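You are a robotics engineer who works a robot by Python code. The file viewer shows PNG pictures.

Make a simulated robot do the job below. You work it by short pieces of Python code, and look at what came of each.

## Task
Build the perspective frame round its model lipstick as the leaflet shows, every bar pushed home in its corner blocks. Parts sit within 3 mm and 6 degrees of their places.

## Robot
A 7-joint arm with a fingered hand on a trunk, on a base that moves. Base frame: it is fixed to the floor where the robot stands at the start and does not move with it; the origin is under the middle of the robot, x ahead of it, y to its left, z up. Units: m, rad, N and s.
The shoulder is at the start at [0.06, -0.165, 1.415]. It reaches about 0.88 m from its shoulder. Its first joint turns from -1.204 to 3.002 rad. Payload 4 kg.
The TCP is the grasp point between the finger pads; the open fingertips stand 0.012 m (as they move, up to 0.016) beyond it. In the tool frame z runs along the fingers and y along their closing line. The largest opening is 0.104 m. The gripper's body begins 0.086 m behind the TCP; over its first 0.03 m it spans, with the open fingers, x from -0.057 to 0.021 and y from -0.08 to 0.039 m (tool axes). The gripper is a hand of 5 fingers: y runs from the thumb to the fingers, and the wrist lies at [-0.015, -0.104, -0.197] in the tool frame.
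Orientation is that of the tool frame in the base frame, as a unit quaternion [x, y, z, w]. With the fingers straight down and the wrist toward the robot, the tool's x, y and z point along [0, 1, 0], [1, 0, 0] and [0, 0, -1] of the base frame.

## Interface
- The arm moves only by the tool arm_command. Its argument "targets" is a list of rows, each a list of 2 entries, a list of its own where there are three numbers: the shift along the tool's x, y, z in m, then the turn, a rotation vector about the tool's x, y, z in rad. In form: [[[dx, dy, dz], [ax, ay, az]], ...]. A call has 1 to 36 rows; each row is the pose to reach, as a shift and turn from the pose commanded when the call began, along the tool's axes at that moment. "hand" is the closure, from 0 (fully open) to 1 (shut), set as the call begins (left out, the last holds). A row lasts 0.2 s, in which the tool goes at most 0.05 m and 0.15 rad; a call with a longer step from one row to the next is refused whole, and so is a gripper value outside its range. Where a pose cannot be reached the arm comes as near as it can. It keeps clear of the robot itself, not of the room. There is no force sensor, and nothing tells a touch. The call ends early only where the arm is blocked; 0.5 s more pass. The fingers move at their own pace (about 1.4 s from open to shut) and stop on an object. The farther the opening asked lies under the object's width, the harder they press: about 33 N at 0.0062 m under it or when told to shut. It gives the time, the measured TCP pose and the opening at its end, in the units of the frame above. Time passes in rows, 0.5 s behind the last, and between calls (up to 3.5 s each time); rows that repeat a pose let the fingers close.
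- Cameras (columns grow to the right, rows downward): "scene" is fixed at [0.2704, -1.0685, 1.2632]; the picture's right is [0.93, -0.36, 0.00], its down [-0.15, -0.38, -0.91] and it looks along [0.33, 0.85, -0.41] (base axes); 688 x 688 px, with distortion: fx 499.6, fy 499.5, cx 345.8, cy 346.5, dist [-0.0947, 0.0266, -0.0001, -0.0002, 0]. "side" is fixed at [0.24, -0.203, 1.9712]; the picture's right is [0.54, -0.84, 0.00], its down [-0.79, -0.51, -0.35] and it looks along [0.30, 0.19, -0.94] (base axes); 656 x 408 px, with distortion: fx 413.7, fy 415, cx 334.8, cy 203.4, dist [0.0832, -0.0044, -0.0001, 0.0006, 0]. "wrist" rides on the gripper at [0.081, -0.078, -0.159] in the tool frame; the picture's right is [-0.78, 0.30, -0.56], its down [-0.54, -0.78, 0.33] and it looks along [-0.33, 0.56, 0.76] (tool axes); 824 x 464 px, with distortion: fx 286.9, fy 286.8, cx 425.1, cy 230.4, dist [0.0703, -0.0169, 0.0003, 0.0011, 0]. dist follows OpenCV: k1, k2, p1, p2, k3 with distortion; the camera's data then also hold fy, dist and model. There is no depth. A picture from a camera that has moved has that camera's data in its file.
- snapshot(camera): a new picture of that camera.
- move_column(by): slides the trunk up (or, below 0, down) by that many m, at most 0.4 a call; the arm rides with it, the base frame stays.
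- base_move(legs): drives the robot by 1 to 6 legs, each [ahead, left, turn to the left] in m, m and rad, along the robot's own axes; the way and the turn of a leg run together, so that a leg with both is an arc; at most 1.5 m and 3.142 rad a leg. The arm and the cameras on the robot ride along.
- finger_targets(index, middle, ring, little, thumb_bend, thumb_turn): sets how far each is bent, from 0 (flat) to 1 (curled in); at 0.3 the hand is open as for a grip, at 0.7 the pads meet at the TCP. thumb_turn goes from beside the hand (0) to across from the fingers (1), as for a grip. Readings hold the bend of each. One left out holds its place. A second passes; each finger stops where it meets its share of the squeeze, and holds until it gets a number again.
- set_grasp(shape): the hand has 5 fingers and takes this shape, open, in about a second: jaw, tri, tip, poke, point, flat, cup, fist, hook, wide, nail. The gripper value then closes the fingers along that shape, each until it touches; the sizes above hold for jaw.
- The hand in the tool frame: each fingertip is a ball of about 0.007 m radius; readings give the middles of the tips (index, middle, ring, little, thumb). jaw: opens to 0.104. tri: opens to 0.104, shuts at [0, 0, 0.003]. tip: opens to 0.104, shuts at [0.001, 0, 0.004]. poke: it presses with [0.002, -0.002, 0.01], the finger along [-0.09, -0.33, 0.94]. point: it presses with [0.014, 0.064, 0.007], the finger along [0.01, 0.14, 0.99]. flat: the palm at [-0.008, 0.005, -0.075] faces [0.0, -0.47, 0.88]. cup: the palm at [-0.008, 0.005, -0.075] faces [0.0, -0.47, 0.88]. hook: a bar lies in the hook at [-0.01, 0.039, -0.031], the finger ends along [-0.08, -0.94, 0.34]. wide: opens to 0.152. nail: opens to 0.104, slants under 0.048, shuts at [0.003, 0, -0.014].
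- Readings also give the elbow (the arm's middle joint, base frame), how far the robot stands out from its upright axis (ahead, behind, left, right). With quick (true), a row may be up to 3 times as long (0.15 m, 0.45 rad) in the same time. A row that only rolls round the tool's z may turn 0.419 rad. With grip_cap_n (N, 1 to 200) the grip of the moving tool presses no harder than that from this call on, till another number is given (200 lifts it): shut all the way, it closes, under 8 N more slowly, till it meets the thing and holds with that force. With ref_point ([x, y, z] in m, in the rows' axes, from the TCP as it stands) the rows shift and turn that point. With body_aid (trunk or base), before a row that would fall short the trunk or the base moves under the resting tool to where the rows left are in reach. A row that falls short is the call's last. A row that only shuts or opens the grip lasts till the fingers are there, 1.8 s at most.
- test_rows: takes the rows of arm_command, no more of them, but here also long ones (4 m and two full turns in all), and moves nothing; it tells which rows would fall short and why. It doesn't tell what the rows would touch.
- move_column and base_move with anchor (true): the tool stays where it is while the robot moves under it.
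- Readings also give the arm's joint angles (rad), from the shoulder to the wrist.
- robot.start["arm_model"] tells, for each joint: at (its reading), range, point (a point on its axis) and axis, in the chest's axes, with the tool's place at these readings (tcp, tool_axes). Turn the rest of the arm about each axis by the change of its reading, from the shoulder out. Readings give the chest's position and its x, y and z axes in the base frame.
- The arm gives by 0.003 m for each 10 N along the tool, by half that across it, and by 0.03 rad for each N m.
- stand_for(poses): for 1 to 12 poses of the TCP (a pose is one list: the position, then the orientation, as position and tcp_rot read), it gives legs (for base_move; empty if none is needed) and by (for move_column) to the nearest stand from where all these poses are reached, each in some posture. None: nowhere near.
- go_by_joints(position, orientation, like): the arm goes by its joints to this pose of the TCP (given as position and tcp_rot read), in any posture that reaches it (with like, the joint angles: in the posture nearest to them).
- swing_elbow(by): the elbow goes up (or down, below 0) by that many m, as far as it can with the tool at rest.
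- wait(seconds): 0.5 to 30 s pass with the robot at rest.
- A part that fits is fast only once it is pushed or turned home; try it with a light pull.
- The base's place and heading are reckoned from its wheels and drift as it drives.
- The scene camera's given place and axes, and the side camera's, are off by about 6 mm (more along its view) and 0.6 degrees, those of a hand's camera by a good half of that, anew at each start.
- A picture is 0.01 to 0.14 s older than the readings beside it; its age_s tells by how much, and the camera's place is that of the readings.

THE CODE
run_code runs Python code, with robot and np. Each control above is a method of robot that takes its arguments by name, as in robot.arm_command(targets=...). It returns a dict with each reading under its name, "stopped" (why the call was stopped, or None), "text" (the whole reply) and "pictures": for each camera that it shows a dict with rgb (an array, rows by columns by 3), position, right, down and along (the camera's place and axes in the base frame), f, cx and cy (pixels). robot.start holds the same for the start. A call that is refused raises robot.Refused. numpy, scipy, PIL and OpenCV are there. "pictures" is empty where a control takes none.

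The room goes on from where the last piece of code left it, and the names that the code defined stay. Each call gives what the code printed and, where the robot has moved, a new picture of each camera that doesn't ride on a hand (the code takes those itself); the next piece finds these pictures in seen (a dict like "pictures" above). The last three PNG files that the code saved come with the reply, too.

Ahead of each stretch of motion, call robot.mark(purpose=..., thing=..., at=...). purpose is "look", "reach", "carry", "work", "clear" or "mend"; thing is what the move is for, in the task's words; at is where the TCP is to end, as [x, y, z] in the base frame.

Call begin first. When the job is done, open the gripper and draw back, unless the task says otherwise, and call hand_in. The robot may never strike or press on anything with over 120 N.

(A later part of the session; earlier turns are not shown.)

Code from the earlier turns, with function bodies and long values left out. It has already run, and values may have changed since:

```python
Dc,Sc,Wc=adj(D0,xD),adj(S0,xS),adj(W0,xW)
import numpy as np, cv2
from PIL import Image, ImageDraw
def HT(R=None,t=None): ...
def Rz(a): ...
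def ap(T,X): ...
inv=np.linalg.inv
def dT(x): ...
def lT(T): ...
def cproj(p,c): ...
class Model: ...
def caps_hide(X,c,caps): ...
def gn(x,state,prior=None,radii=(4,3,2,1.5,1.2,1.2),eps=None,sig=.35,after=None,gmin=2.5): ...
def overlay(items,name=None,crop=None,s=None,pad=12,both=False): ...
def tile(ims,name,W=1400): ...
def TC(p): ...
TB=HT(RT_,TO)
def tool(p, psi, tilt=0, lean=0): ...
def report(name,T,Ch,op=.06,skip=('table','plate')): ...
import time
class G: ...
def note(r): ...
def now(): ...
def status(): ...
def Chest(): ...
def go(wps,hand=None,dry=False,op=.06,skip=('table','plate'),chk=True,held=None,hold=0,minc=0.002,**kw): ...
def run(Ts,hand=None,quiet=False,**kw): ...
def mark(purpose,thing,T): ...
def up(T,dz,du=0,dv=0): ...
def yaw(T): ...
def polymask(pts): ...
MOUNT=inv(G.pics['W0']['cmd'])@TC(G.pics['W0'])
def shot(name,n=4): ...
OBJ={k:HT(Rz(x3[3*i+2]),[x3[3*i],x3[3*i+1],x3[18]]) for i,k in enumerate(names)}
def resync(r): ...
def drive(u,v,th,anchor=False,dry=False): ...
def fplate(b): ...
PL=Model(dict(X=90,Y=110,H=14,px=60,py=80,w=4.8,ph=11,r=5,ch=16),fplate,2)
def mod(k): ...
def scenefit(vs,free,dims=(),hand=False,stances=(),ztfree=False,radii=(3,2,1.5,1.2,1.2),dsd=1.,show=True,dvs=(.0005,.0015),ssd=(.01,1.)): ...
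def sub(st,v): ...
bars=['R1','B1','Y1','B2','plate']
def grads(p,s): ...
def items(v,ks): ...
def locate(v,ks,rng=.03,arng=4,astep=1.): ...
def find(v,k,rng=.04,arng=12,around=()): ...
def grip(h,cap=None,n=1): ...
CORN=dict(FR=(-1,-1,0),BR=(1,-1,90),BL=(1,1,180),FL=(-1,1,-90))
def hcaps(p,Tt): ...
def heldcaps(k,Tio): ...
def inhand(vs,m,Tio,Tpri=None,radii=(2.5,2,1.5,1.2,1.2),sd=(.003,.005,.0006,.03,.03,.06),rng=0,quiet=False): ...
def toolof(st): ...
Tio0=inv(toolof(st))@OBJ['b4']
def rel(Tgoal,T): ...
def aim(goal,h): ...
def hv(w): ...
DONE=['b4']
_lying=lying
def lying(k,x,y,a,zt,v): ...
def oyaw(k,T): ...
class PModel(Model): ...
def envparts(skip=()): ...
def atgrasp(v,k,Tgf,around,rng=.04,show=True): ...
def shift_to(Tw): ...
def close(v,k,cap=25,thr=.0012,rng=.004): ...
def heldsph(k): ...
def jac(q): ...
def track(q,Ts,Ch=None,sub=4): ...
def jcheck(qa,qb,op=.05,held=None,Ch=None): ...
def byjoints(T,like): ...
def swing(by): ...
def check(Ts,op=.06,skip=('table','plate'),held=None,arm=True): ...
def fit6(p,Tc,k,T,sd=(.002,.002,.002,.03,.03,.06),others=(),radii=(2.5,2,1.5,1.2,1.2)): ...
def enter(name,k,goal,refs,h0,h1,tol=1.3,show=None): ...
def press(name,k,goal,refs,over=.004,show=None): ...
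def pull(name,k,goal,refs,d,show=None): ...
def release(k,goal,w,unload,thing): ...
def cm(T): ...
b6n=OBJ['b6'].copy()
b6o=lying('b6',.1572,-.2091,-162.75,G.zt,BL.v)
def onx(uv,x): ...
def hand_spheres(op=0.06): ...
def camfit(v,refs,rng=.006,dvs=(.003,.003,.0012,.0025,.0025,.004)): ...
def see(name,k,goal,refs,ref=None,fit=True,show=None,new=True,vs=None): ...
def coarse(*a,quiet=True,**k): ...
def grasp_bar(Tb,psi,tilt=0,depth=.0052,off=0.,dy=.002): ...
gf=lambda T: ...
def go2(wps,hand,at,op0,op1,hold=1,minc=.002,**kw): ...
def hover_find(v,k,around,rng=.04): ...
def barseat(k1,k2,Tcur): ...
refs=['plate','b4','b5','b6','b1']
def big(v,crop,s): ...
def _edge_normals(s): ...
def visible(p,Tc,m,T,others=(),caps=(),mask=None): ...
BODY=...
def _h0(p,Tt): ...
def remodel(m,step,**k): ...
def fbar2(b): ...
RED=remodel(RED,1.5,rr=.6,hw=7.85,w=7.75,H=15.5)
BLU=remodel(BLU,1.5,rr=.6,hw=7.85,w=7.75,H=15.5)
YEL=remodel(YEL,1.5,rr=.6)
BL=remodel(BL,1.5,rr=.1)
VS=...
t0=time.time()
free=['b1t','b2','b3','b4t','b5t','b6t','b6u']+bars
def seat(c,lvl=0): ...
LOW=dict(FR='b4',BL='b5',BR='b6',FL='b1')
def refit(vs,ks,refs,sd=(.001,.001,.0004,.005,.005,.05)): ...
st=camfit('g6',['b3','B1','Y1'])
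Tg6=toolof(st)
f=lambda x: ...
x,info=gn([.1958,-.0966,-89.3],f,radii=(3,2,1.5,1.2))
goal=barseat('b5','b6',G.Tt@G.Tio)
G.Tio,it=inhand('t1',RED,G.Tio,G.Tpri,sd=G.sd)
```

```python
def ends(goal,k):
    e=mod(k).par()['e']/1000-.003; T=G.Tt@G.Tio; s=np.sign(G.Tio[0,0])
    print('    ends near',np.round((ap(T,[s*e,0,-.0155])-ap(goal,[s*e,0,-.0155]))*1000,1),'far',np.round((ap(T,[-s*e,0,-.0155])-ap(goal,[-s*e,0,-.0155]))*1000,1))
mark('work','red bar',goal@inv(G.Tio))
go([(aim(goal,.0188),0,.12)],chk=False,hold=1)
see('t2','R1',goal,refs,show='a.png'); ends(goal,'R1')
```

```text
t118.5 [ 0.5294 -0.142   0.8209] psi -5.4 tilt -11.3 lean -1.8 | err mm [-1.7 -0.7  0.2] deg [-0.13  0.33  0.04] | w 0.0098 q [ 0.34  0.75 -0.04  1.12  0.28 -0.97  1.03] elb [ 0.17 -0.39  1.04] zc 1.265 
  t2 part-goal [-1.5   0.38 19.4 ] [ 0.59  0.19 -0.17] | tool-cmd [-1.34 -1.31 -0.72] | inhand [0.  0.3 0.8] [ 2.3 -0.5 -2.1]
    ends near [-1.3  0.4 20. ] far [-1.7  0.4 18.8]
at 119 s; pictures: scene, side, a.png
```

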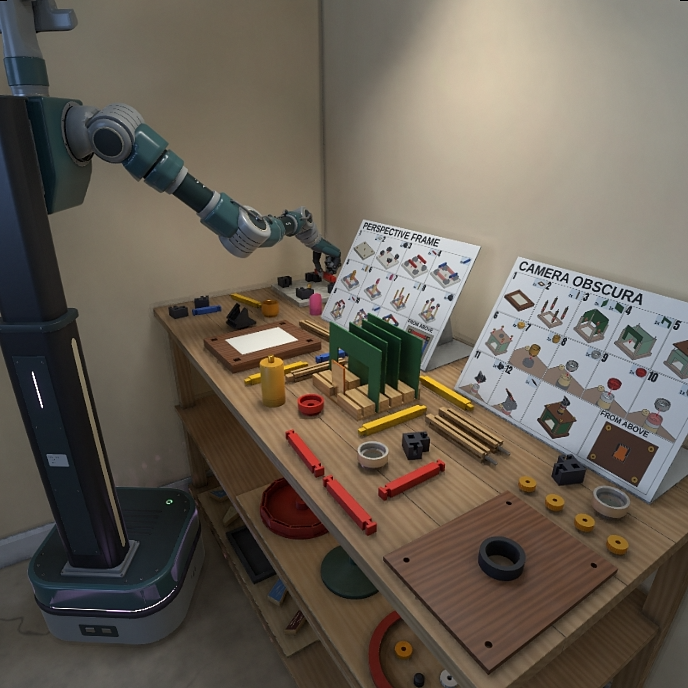

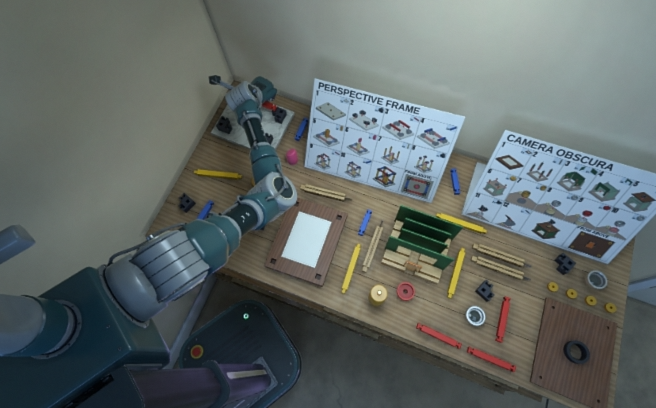

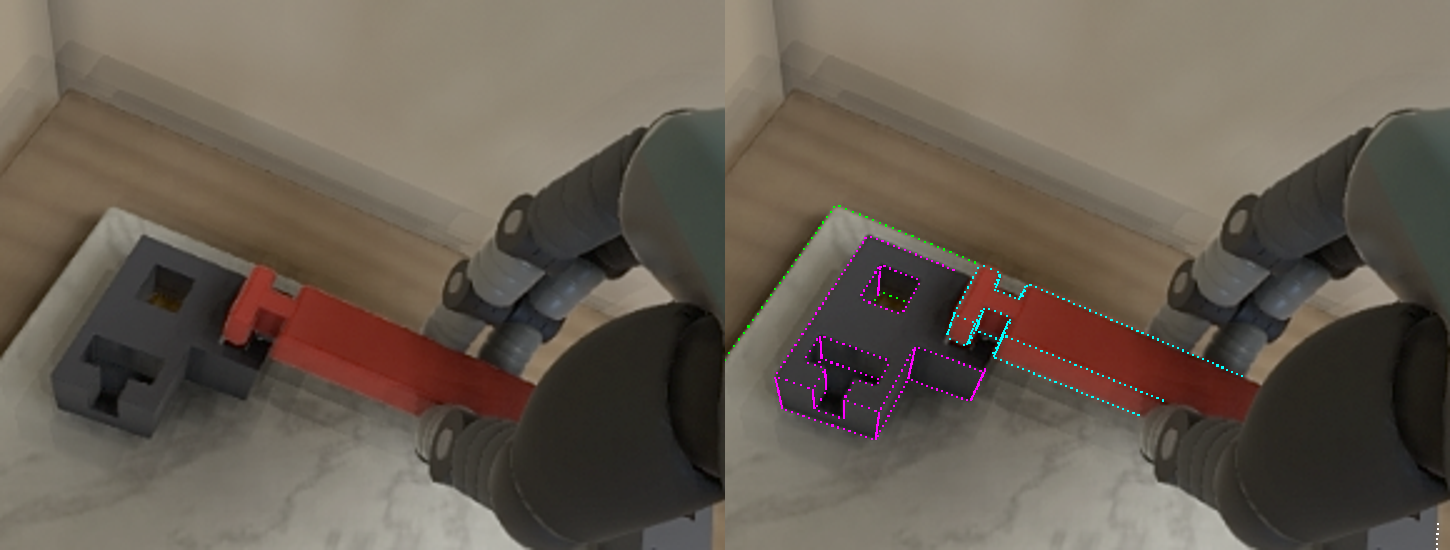

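```python
def aimf(goal,h,f=.6):
    A=aim(goal,h); N=now(); A[:2,3]=N[:2,3]+f*(A[:2,3]-N[:2,3]); return A
A=aimf(goal,.0178,.6); run([A,A],quiet=True)
see('t3','R1',goal,refs); ends(goal,'R1')
```

```text
t3 part-goal [-0.16 -1.5  17.16] [-0.65  1.08 -5.41] | tool-cmd [-0.34 -2.75 -1.67] | inhand [-0.1 -0.   0.5] [ 2.4 -1.6  3.2]
    ends near [ 5.4 -1.9 16.4] far [-5.7 -1.1 17.9]
at 119 s; pictures: scene, side
```

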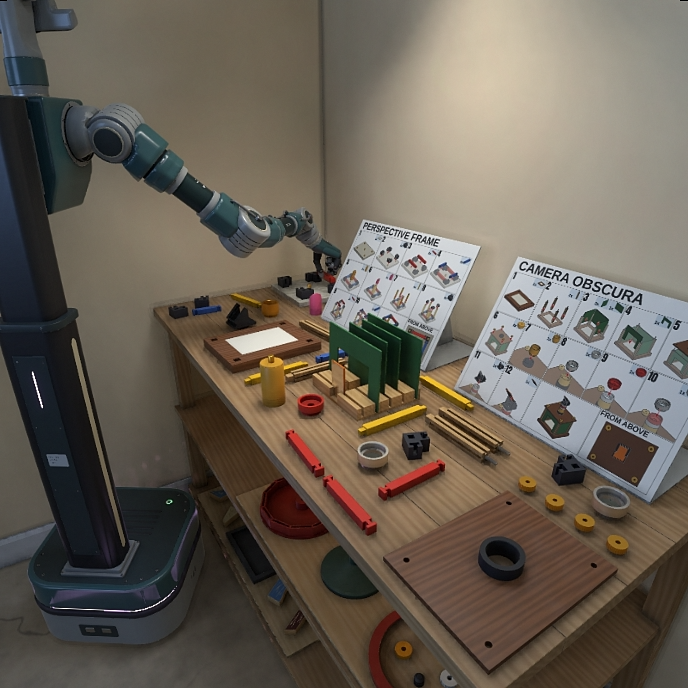

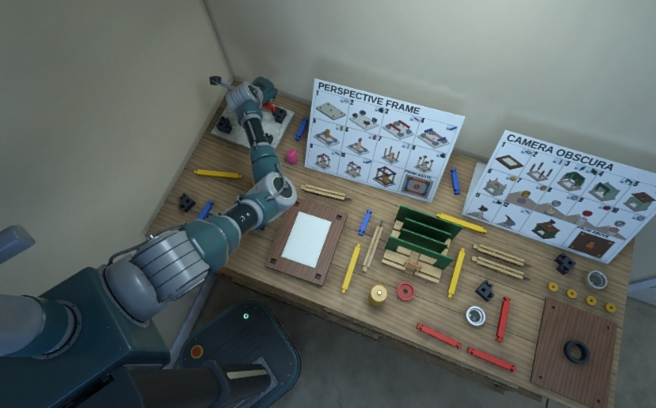

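```python
see('t3','R1',goal,refs,new=False,show='a.png'); print(G.r['fingertips'],G.r['bend'],G.pics['t2']['tips'].tolist())
tile([big('t2',(300,210,470,330),4),big('t3',(300,210,470,330),4)],'b.png')
```

```text
t3 part-goal [-0.16 -1.5  17.16] [-0.65  1.08 -5.41] | tool-cmd [-0.35 -2.75 -1.67] | inhand [-0.1 -0.   0.5] [ 2.4 -1.6  3.2]
[[0.0079, 0.0112, 0.0043], [-0.0099, 0.0113, 0.0025], [-0.0259, -0.0044, -0.0658], [-0.0366, -0.0054, -0.0707], [0.0012, -0.0143, 0.0036]] [0.67, 0.68, 1.0, 1.0, 0.64, 1.0] [[0.0099, 0.0098, 0.0044], [-0.0099, 0.0113, 0.0025], [-0.0259, -0.0044, -0.0658], [-0.0366, -0.0054, -0.0707], [-0.0008, -0.014, 0.0033]]
at 119 s; pictures: a.png, b.png
```

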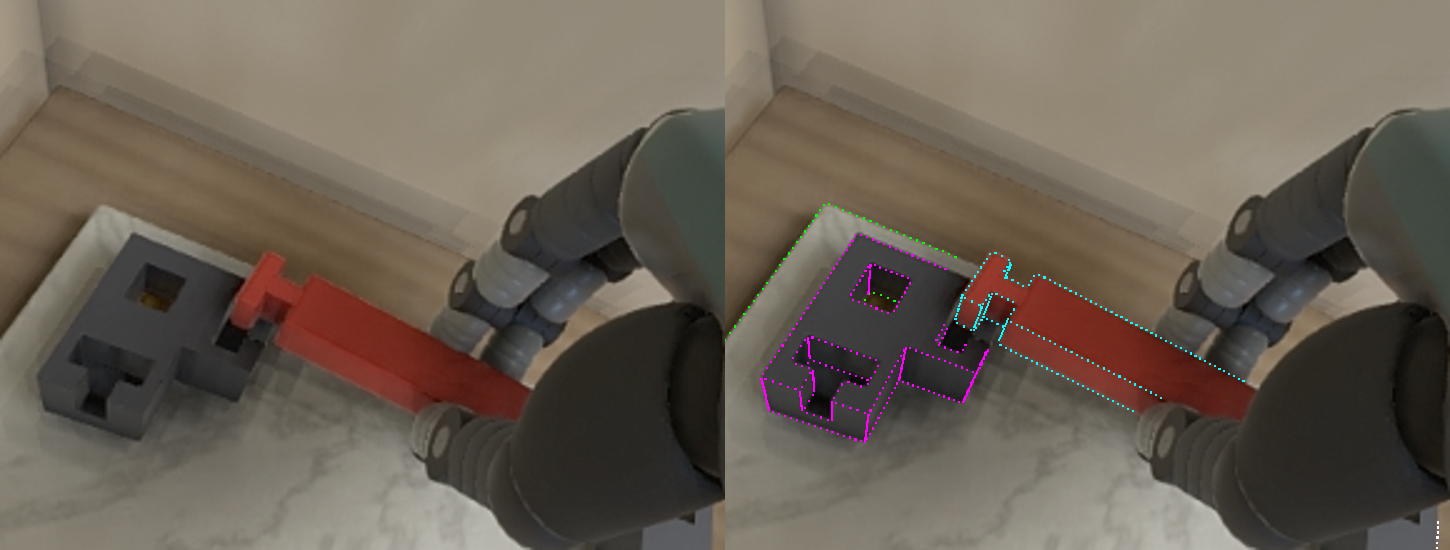

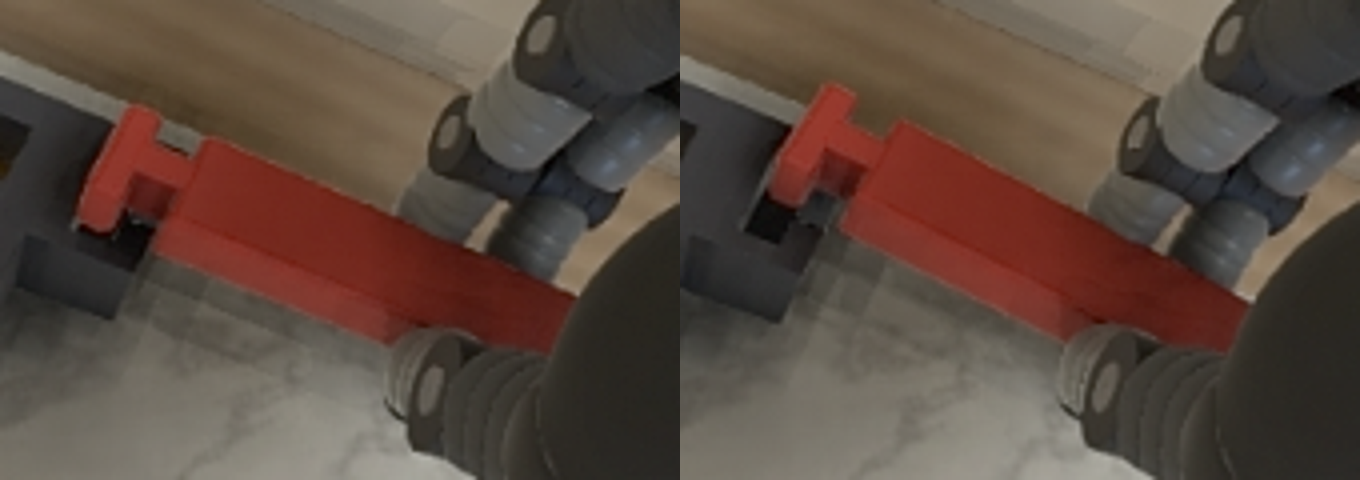

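```python
A=aim(goal,.0198); A[1,3]-=.0006
go([(up(now(),.002),.001,.1),(A,0,.15)],chk=False,hold=2)
see('t4','R1',goal,refs); ends(goal,'R1')
```

```text
t120.7 [ 0.532  -0.1424  0.8219] psi -0.2 tilt -11.9 lean -3.3 | err mm [ 0.1 -1.9  0.2] deg [ 0.33  0.03 -0.26] | w 0.0088 q [ 0.31  0.78 -0.04  1.12  0.34 -0.88  0.95] elb [ 0.16 -0.4   1.04] zc 1.265 
  t4 part-goal [ 0.42  0.35 19.57] [ 0.36 -0.63  4.18] | tool-cmd [ 0.11 -2.39 -1.89] | inhand [ 0.5 -0.2  0.6] [ 3.  -1.3 -1.1]
    ends near [-3.9  0.3 19.9] far [ 4.7  0.4 19.2]
at 121 s; pictures: scene, side
```

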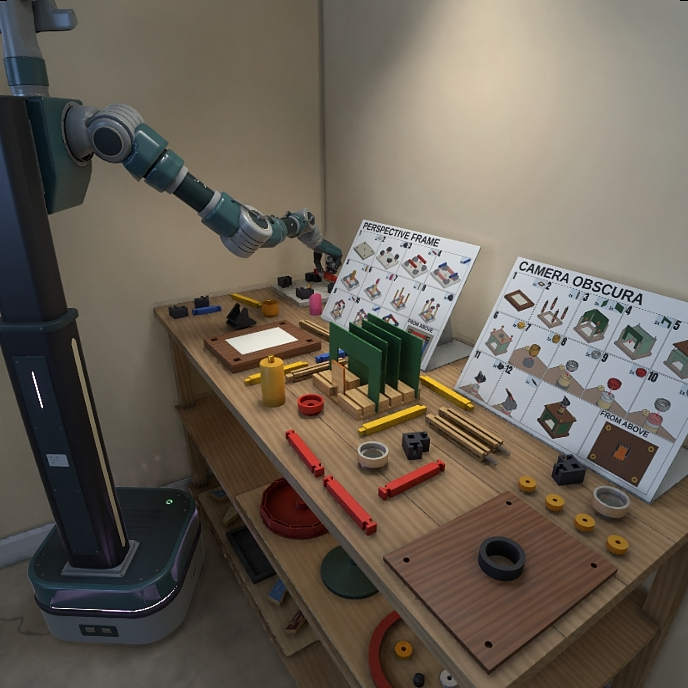

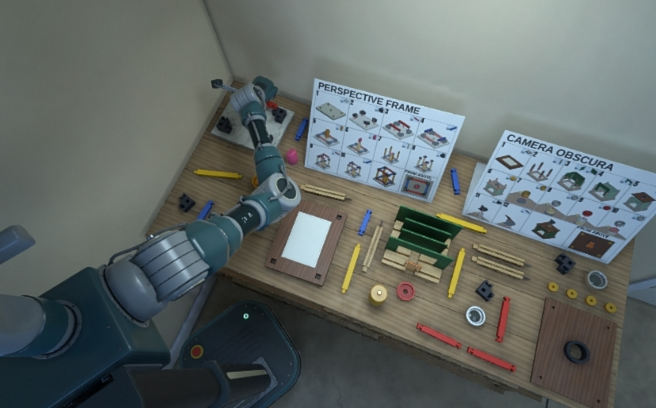

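```python
def peek(v,k):
    shot(v,2); G.Tio,_=inhand(v,mod(k),G.Tio,G.Tpri,sd=G.sd,rng=.003,quiet=True); x=lT(G.Tio@inv(G.Tpri)); print(' ',v,'t',G.r['t'],np.round(x[:3]*1000,1),np.round(np.degrees(x[3:]),1),G.r['gripper_width'],np.round(np.array(G.r['fingertips'])[[0,1,4]]*1000,1).tolist())
run([now()],hand=hv(.0055),grip_cap_n=200,quiet=True); peek('t5','R1')
for i in range(2):
    r=robot.wait(seconds=.5); note(r); peek('t5%d'%i,'R1')
```

```text
t5 t 121.4 [ 0.2 -0.5  0.6] [ 2.  -0.5 -0.9] 0.009 [[9.5, 10.2, 3.5], [-8.7, 10.5, 3.8], [0.4, -14.6, 3.9]]
  t50 t 121.9 [-0.1 -0.4  0.4] [ 0.9  0.5 -0.4] 0.0086 [[8.5, 10.6, 4.3], [-8.5, 11.3, 3.7], [0.4, -14.6, 3.9]]
  t51 t 122.4 [-0.2 -0.4  0.4] [ 1.7  0.3 -0.4] 0.009 [[8.5, 10.6, 4.3], [-8.5, 11.3, 3.7], [0.4, -14.6, 3.9]]
at 122 s; pictures: scene, side
```

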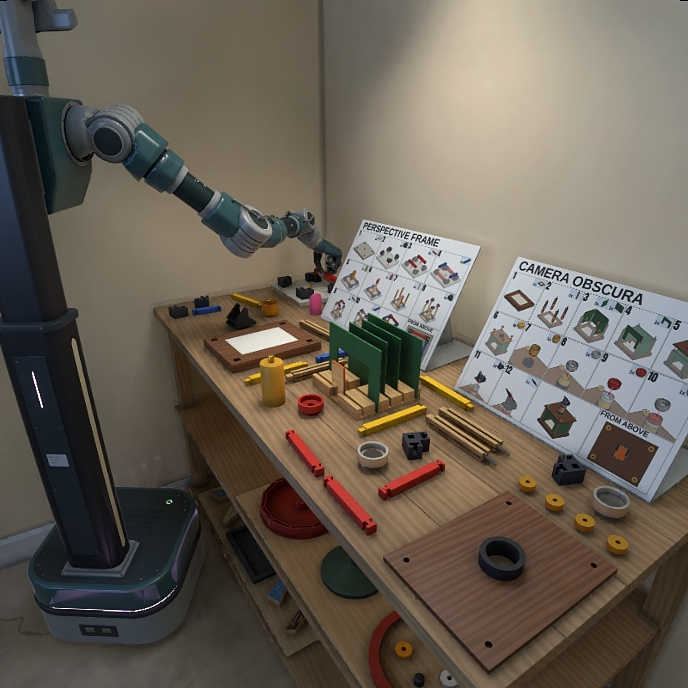

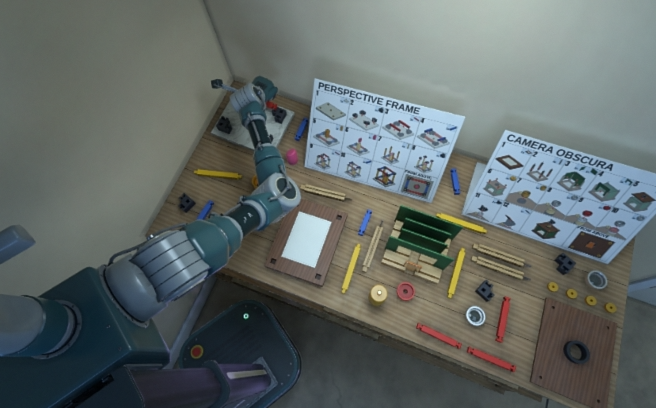

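```python
G.sd=(.003,.005,.001,.05,.015,.06)
see('t6','R1',goal,refs,vs=['t50','t51']); ends(goal,'R1')
A=aim(goal,.0188); go([(A,0,.15)],chk=False,hold=2)
see('t7','R1',goal,refs); ends(goal,'R1')
```

```text
t6 part-goal [ 0.45  0.46 18.93] [ 1.41 -1.6   2.98] | tool-cmd [-0.08 -1.97 -2.08] | inhand [-0.2 -0.2  0.9] [ 1.8 -0.2 -0.1]
    ends near [-2.6  0.5 20.4] far [ 3.5  0.5 17.5]
t123.7 [ 0.5318 -0.1404  0.8218] psi -2.8 tilt -10.4 lean -1.5 | err mm [0.  0.3 0.2] deg [ 0.27  0.27 -0.05] | w 0.0090 q [ 0.35  0.76 -0.06  1.1   0.31 -0.96  0.97] elb [ 0.16 -0.39  1.04] zc 1.265 
  t7 part-goal [-1.02  0.62 19.91] [-0.06  0.09  0.5 ] | tool-cmd [-1.07 -1.27 -1.04] | inhand [-0.2 -0.2  0.8] [ 1.6 -0.2 -0.4]
    ends near [-1.5  0.6 19.8] far [-0.5  0.6 20. ]
at 124 s; pictures: scene, side
```

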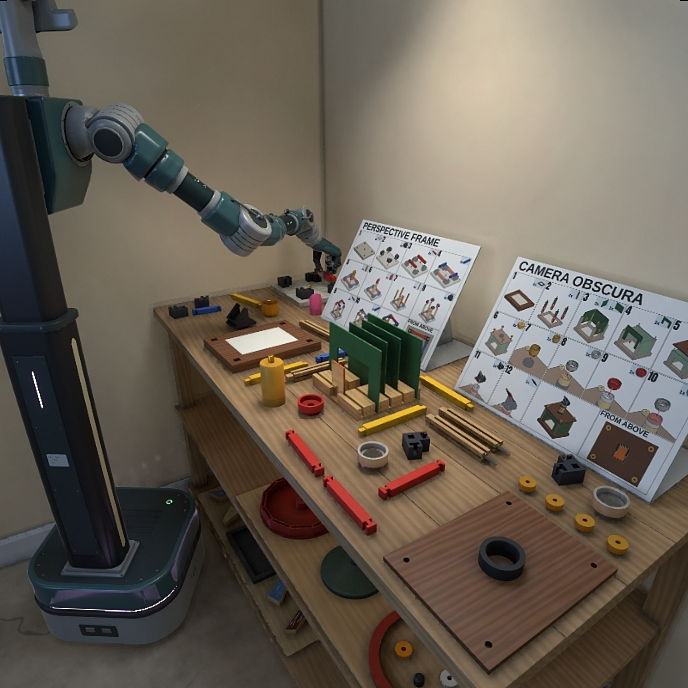

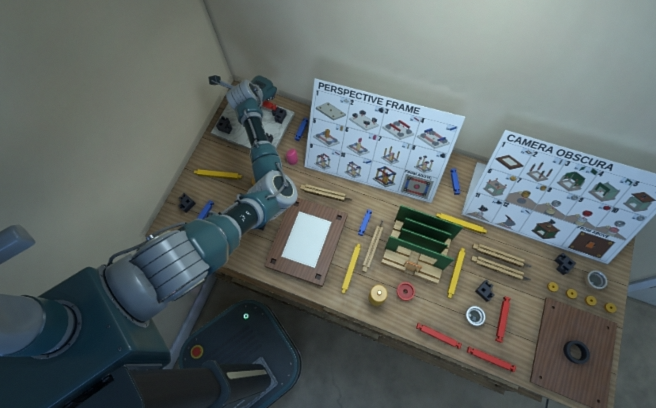

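```python
def aimo(goal,h,off):
    A=aim(goal,h); Tw=up(goal,h)@inv(G.Tio); A[:3,3]=Tw[:3,3]-np.array(off)/1000; return A
A=aimo(goal,.0188,[-.5,-1.8,-1.4])
run([A]+[up(A,-d) for d in(.0005,.0015,.003,.0045,.006,.007)],quiet=True)
see('t8','R1',goal,refs,show='a.png'); ends(goal,'R1')
```

```text
t8 part-goal [-0.01  0.28 11.31] [-0.03 -1.42 -0.05] | tool-cmd [-0.97 -1.84 -1.89] | inhand [ 0.2 -0.1  0.8] [ 0.1 -0.  -0.7]
    ends near [ 0.   0.3 11.3] far [-0.1  0.3 11.3]
at 126 s; pictures: scene, side, a.png
```

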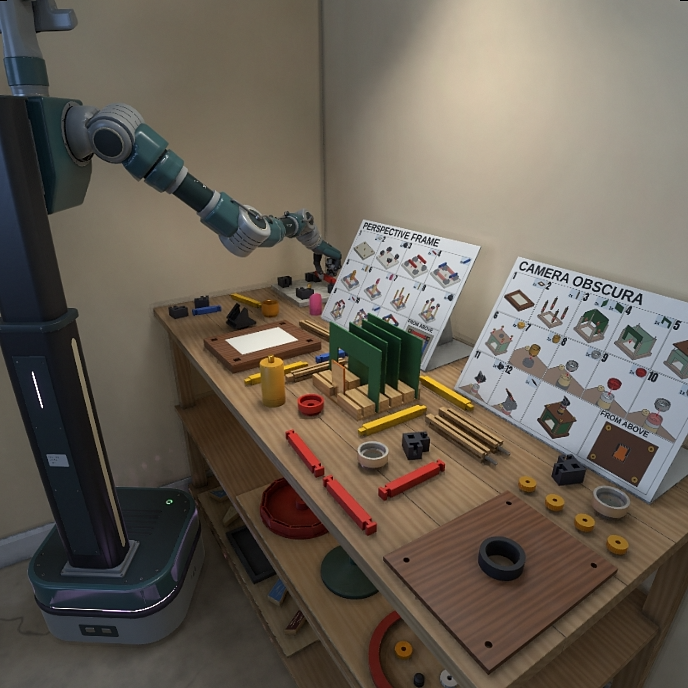

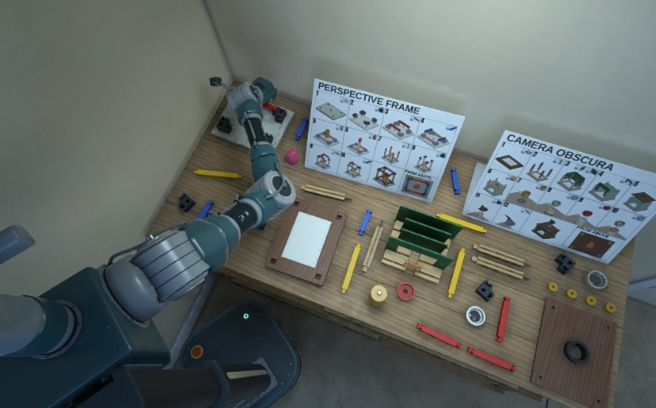

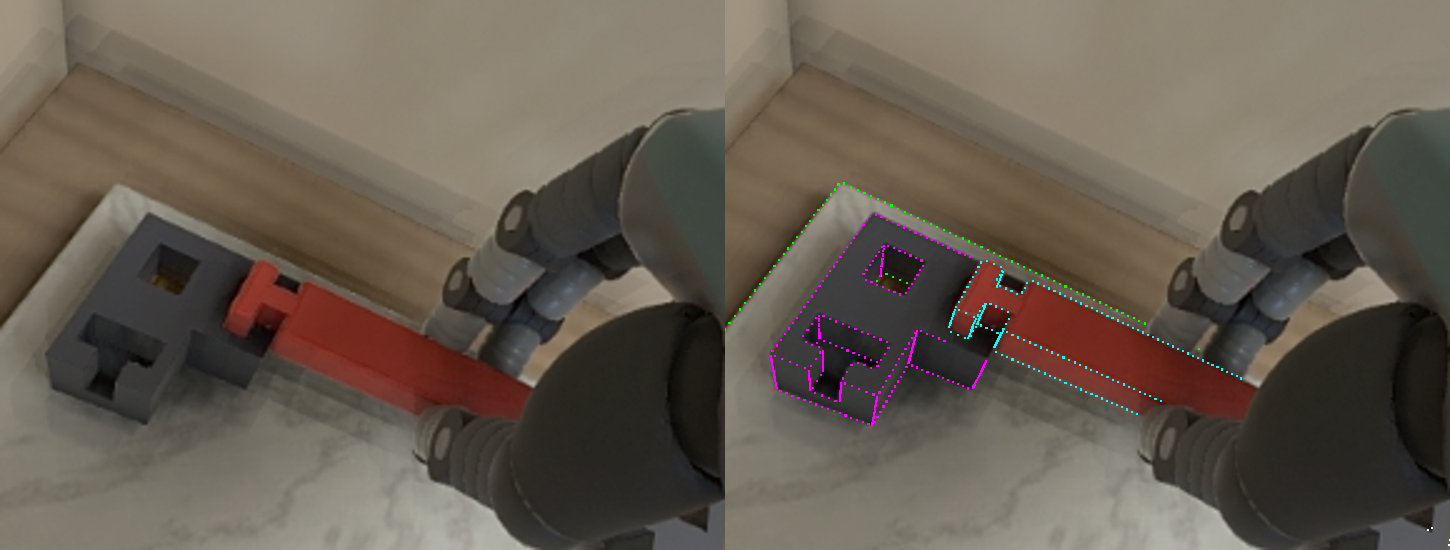

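```python
def inhand(vs,m,Tio,Tpri=None,radii=(2.5,2,1.5,1.2,1.2),sd=(.003,.005,.0006,.03,.03,.06),rng=0,quiet=False,others=()):
    vs=[vs] if isinstance(vs,str) else vs; Tc=MOUNT@dT(G.xh); Tpri=Tio if Tpri is None else Tpri
    base=[dict(p=G.pics[v],Tc=Tc,m=m,caps=_h0(G.pics[v],np.eye(4)),mask=BODY,others=others if i==0 else ()) for i,v in enumerate(vs)]
    if rng: Tio=coarse([dict(base[0],T=Tio)],[0,0,0],rng,4,.001,2.)@Tio
    f=lambda x:[dict(b,T=dT(x)@Tpri) for b in base]
    x,info=gn(lT(Tio@inv(Tpri)),f,prior=lambda x:x/np.array(sd),radii=radii,gmin=1.2); G.ih=info
    if not quiet: print('  inhand',vs,'d mm',np.round(x[:3]*1000,1),'deg',np.round(np.degrees(x[3:]),1),'sd',np.round(info['sd'][:3]*1000,2),np.round(np.degrees(info['sd'][3:]),2),info['n'],info['inl'],info['med'])
    return dT(x)@Tpri,f(x)
def see(name,k,goal,refs,ref=None,fit=True,show=None,new=True,vs=None):
    p=shot(name) if new else G.pics[name]; p['held']=heldcaps(k,G.Tio)
    st=camfit(name,refs); G.Tt=toolof(st); G.st=st; ot=[(mod(j),inv(G.Tt)@OBJ[j]) for j in DONE if j!=k]
    if fit: G.Tio,it=inhand([name]+(vs or []),mod(k),G.Tio,G.Tpri,sd=G.sd,rng=.003 if new else 0,quiet=True,others=ot)
    R=HT(None,G.ref if ref is None else ref); G.off=rel(goal@R,G.Tt@G.Tio@R); x=lT(G.Tio@inv(G.Tpri)); G.tc=rel(inv(p['TB'])@p['cmd'],G.Tt)[0]
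    print(' ',name,'part-goal',*G.off,'| tool-cmd',G.tc,'| inhand',np.round(x[:3]*1000,1),np.round(np.degrees(x[3:]),1),'%d/%d'%(G.ih['inl'],G.ih['N']))
    if k[0] in 'RB': ends(goal,k)
    if show:
        a=[dict(s) for s in st]+[dict(p=p,Tc=st[0]['Tc'],m=mod(k),T=G.Tt@G.Tio,caps=_h0(p,G.Tt),mask=BODY,others=[(mod(j),OBJ[j]) for j in DONE if j!=k])]
        overlay(a,show,crop=G.crop,s=G.cs,both=True)
    return st
G.sd=(.003,.005,.002,.05,.02,.06)
A=now(); run([up(A,-d) for d in(.002,.005,.008,.0105,.0125,.0135)],quiet=True)
see('t9','R1',goal,refs);
```

```text
t9 part-goal [-0.02 -0.09 -0.58] [0.41 1.74 0.1 ] | tool-cmd [-0.69 -1.23 -0.1 ] | inhand [-0.9  0.4  0.9] [ 3.2  0.1 -0.1] 122/156
    ends near [-0.1 -0.1 -0.2] far [ 0.1 -0.1 -0.9]
at 127 s; pictures: scene, side
```

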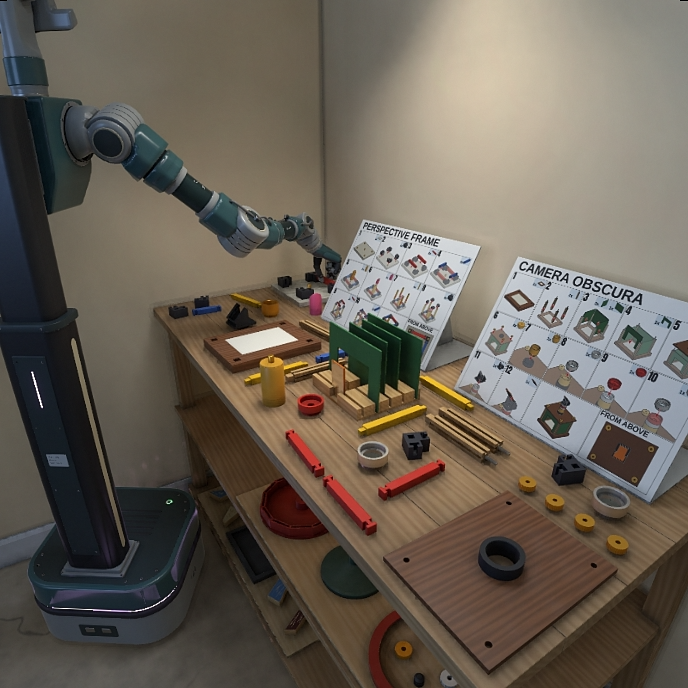

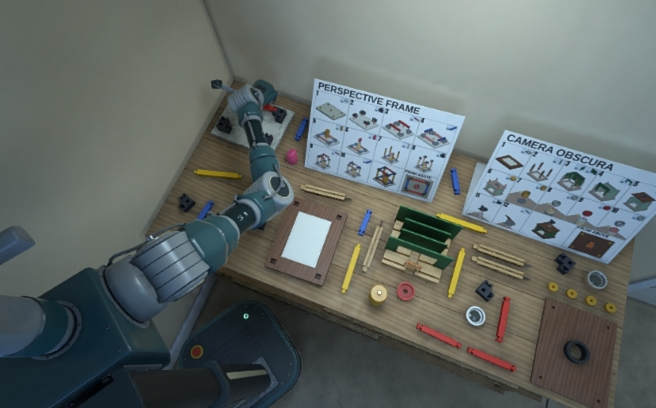

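```python
A=now(); run([up(A,-d) for d in(.0022,.0044,.0062)],quiet=True)
see('t10','R1',goal,refs)
A=now(); run([up(A,d) for d in(.003,.006,.0085,.0102,.0102)],quiet=True)
see('t11','R1',goal,['plate','b4','b1'],show='a.png'); fit6(G.pics['t11'],G.st[0]['Tc'],'b5',OBJ['b5']);
```

```text
t10 part-goal [-0.01 -0.15 -0.61] [-0.1   2.29 -0.18] | tool-cmd [-0.47 -1.13  5.47] | inhand [-0.9  0.3  0.3] [ 3.9 -0.6  0.2] 147/180
    ends near [ 0.2 -0.2 -0.8] far [-0.2 -0.1 -0.4]
  t11 part-goal [0.34 0.36 1.98] [0.73 1.48 1.01] | tool-cmd [-0.43 -2.08 -0.78] | inhand [0.2 0.3 1.9] [ 3.1  0.6 -1.1] 145/182
    ends near [-0.7  0.4  2.7] far [1.4 0.3 1.3]
  fit6 b5 [-0.1   0.1   0.71] [ 0.02  0.19 -1.1 ] sd [0.13 0.08 0.3 ] 294 269
at 129 s; pictures: scene, side, a.png
```

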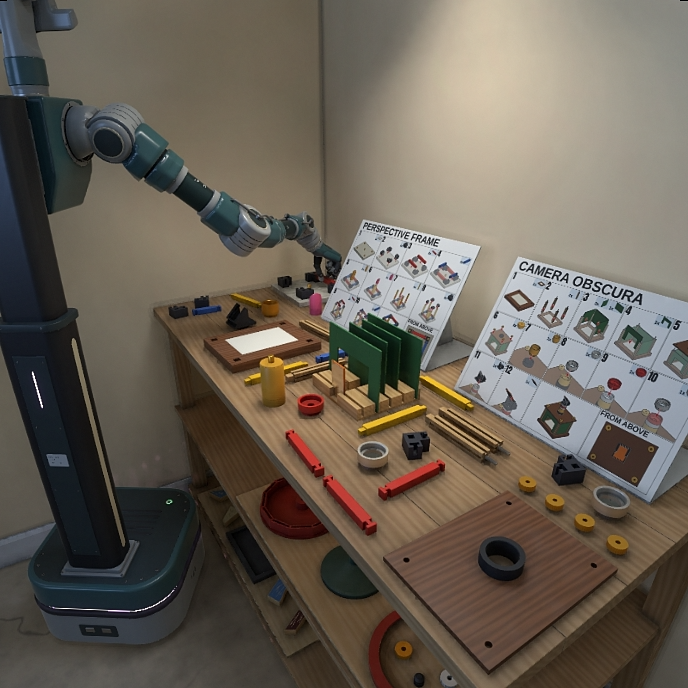

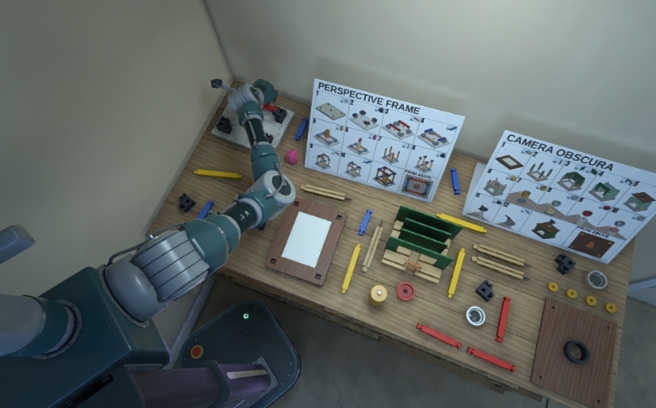

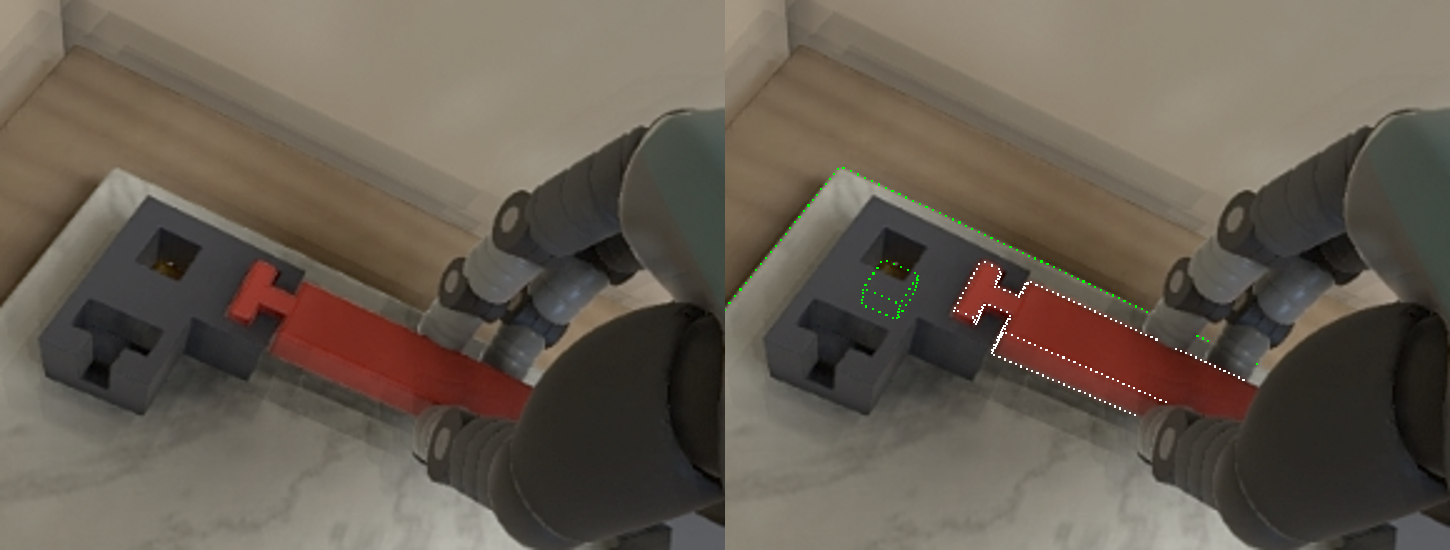

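```python
A=now(); run([up(A,-d) for d in(.003,.006,.009,.012,.0145,.0165,.017)],quiet=True)
G.sd=(.003,.005,.004,.08,.03,.06)
see('t12','R1',goal,refs); status()
```

```text
t12 part-goal [ 0.34 -0.33 -0.91] [0.14 2.75 0.4 ] | tool-cmd [ 0.68 -1.61  9.55] | inhand [-0.2 -0.3 -2. ] [ 4.6 -0.6 -0.4] 141/174
    ends near [-0.1 -0.3 -0.8] far [ 0.8 -0.3 -1. ]
t131.1 [ 0.5329 -0.1416  0.7967] psi -3.3 tilt -10.9 lean -1.9 | err mm [ 0.7 -0.8  9.4] deg [ 0.73 -0.09  0.02] | w 0.0094 q [ 0.38  0.74 -0.09  1.    0.29 -0.87  0.99] elb [ 0.17 -0.37  1.03] zc 1.264
at 131 s; pictures: scene, side
```

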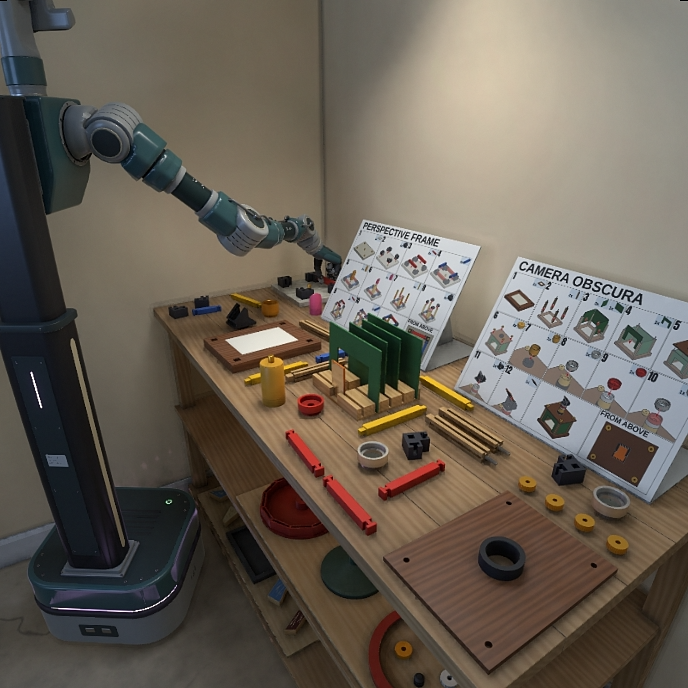

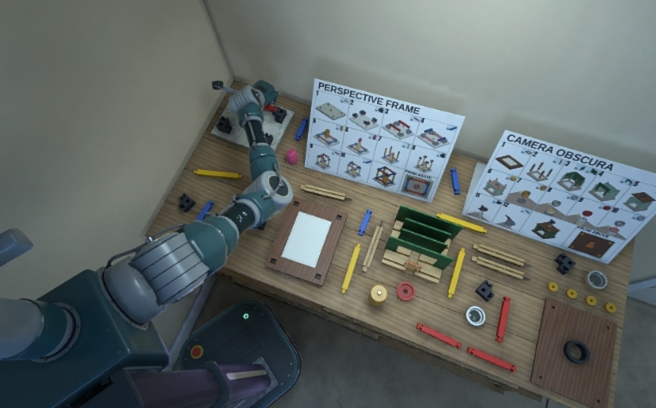

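```python
A=now(); run([up(A,d) for d in(.003,.006,.009,.012,.0138,.0138)],quiet=True)
see('t13','R1',goal,['plate','b4','b1','b5']); fit6(G.pics['t13'],G.st[0]['Tc'],'b5',OBJ['b5']);
if G.off[0][2]<.6:
    A=now(); run([up(A,.0012)]*2,quiet=True); see('t14','R1',goal,['plate','b4','b1','b5']); fit6(G.pics['t14'],G.st[0]['Tc'],'b5',OBJ['b5']);
```

```text
(weak fit 706 530 388 )
  t13 part-goal [-0.23 -0.14  1.01] [-0.14  2.73  1.14] | tool-cmd [-0.41 -1.22 -1.74] | inhand [-0.4  0.2 -1.4] [ 4.3 -0.4 -1. ] 145/178
    ends near [-1.4 -0.1  0.8] far [ 1.  -0.2  1.2]
  fit6 b5 [-0.09  0.06  0.74] [-0.2   0.17 -1.88] sd [0.12 0.07 0.28] 302 290
at 133 s; pictures: scene, side
```

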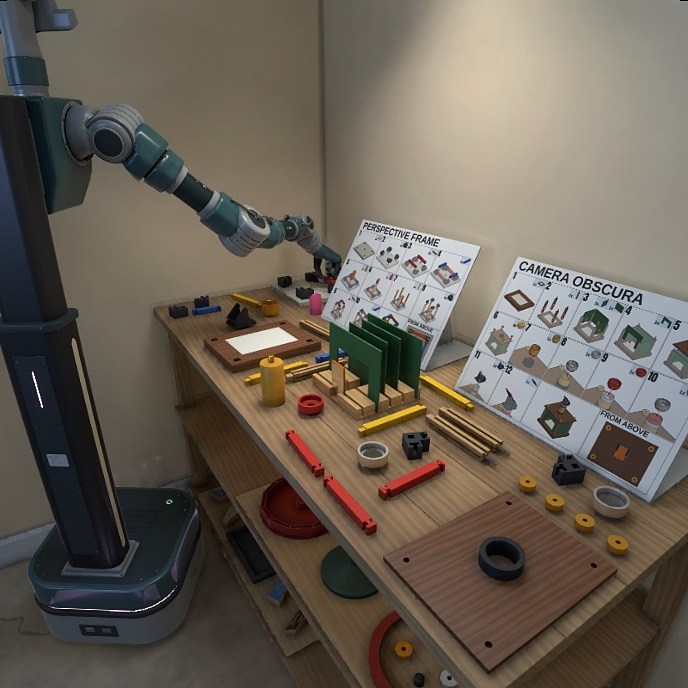

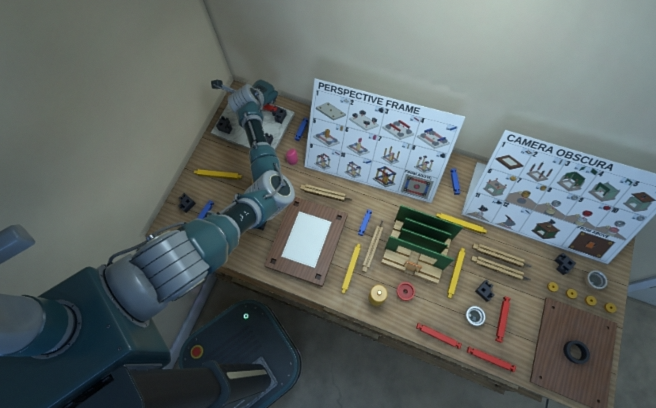

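```python
A=now(); A[:3,:3]=Rz(-.7)@A[:3,:3]
run([up(A,-d) for d in(.002,.004,.0055)],quiet=True); see('t15','R1',goal,refs)
def release(k,goal,w,unload,thing):
    OBJ[k]=goal.copy(); DONE.append(k); mark('clear',thing,up(now(),.05))
    A=up(now(),unload); run([A,A,A],hand=hv(w),quiet=True)
release('R1',up(goal,-.0003),.034,.0035,'red bar')
shot('t16'); refit(['t16'],['b5','R1'],['plate','b4','b1','b5','R1'],sd=(.001,.001,.001,.02,.02,.05)); status()
Ch=Chest()
for nm,T in dict(R2=tool([.039,-.907,.772],0,15),R2b=tool([.039,-.907,.772],0,10),R3=tool([.035,-1.051,.772],0,15),R4=tool([.149,-1.059,.772],90,0)).items(): report(nm,T,Ch,.03)
```

```text
t15 part-goal [-0.45 -0.55 -0.71] [-0.3   3.    0.27] | tool-cmd [-0.91 -0.72  1.71] | inhand [-1.2  0.6 -1.9] [ 5.1 -0.6 -0.7] 140/166
    ends near [-0.7 -0.5 -1.1] far [-0.2 -0.6 -0.3]
  (weak fit 962 775 561 )
   b5 [-0.08 -0.21  0.67] [ 0.07  0.2  -1.  ] sd [0.11 0.07 0.26] 0.14 295 371
   R1 [ 0.68 -0.54  0.11] [0.35 0.88 0.89] sd [0.09 0.35 0.68] 0.4 120 191
t134.7 [ 0.5325 -0.1422  0.7993] psi -3.9 tilt -10.1 lean -1.8 | err mm [ 0.3 -1.4  0.2] deg [-0.06  0.09  0.06] | w 0.0291 q [ 0.37  0.74 -0.09  1.03  0.27 -0.9   1.01] elb [ 0.17 -0.38  1.04] zc 1.265 
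R2 D0.601 [('rack', 0.074), ('case', 0.095)]  | q6+1 sw -60..120 best -20 [-0.7  0.1  2.2  1.  -2.   1.1  1.6] c0.15 | q6-1 sw -60..120 best -20 [-0.7  0.1  2.2  1.   1.1 -1.1 -1.5] c0.15
R2b D0.615 [('rack', 0.075), ('case', 0.105)]  | q6+1 sw -60..120 best -20 [-0.7  0.2  2.2  0.9 -2.   1.2  1.6] c0.15 | q6-1 sw -60..120 best -20 [-0.7  0.2  2.2  0.9  1.1 -1.2 -1.5] c0.15
R3 D0.730 [('rack', 0.172), ('case', 0.196)] 
R4 D0.901 [('rack', 0.138), ('green', 0.147)]
at 135 s; pictures: scene, side
```

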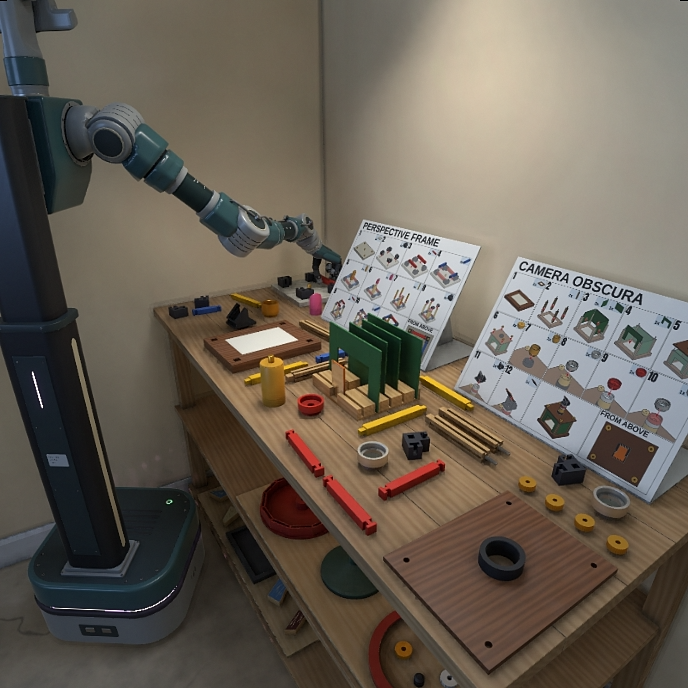

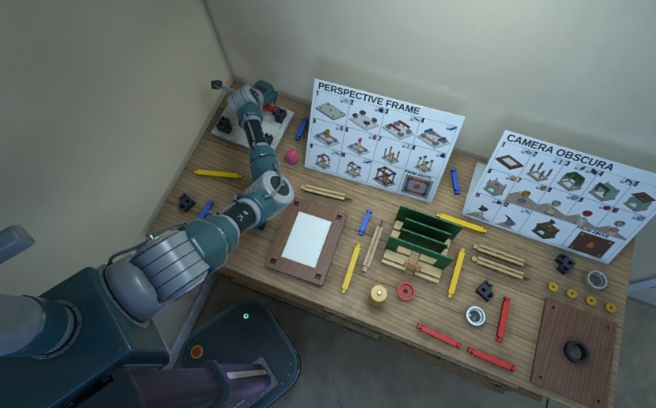

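```python
def flatten(k,z):
    T=OBJ[k]; OBJ[k]=HT(Rz(yaw(T)),[T[0,3],T[1,3],z])
ZL=seat('FR')[2,3]
for k in LOW.values(): flatten(k,ZL)
OBJ['R1']=barseat('b5','b6',OBJ['R1'])
def fcase(b): return [],[],[(b.R,-b.H,b.o),(b.r,b.o,b.h,(1,))]
CASE=Model(dict(R=22,H=85,r=5.7,h=13),fcase,2)
def ftip(b): return [],[],[(b.R,-b.H,-b.k,(0,))]
TIP=Model(dict(R=16,H=60,k=25),ftip,2)
RIGHT=dict(R2=(.039,-.907,-95),R3=(.035,-1.051,-88),R4=(.149,-1.059,1),B3=(.274,-.608,0),B4=(.505,-.827,25),Y2=(.128,-.618,3),Y3=(.228,-.907,-1),Y4=(.379,-.881,-90),b7=(.202,-.987,-104),b8=(.367,-1.192,66),case=(.075,-.715,0))
for k,v in RIGHT.items(): OBJ[k]=_lying(k,*v,G.zt,mod(k).v)
FIX=[dict(p=Sc,Tc=inv(TB)@TC(Sc)),dict(p=Dc,Tc=inv(TB)@TC(Dc))]
for k in RIGHT:
    cams=FIX if k not in('B4','B3','Y2') else FIX[1:]
    it=[dict(c,m=mod(k),T=OBJ[k]) for c in cams]; OBJ[k]=coarse(it,OBJ[k][:3,3],.012,12 if k!='case' else 0,.002,3.)@OBJ[k]
    x0=np.array([OBJ[k][0,3],OBJ[k][1,3],oyaw(k,OBJ[k])]); f=lambda x:[dict(c,m=mod(k),T=_lying(k,*x,G.zt,mod(k).v)) for c in cams]
    x,info=gn(x0,f,prior=lambda x:(x-x0)/[.003,.003,3],radii=(1.5,1.2,1.2)); OBJ[k]=f(x)[0]['T']; print(k,x,info['inl'],info['N'])
tile([overlay([dict(FIX[0],m=mod(k),T=OBJ[k]) for k in RIGHT],None,crop=(235,335,605,545),s=3.6),overlay([dict(FIX[1],m=mod(k),T=OBJ[k]) for k in RIGHT],None,crop=(335,160,590,380),s=4)],'a.png')
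```

```text
R2 [  0.0396  -0.9085 -93.7304] 553 782
R3 [  0.0351  -1.0527 -90.8085] 576 787
R4 [ 0.1479 -1.0603  2.1267] 498 796
B3 [ 0.2742 -0.6086 -0.4563] 264 329
B4 [ 0.5043 -0.8287 25.0053] 196 319
Y2 [ 0.1283 -0.6178  2.7052] 366 400
Y3 [ 0.2261 -0.9096  0.4679] 486 787
Y4 [  0.3768  -0.8822 -89.5581] 624 787
b7 [   0.2014   -0.9879 -113.5604] 542 796
b8 [ 0.365  -1.1926 65.9927] 535 797
case [ 0.0754 -0.7143 -0.6003] 266 426
at 135 s; pictures: a.png
```

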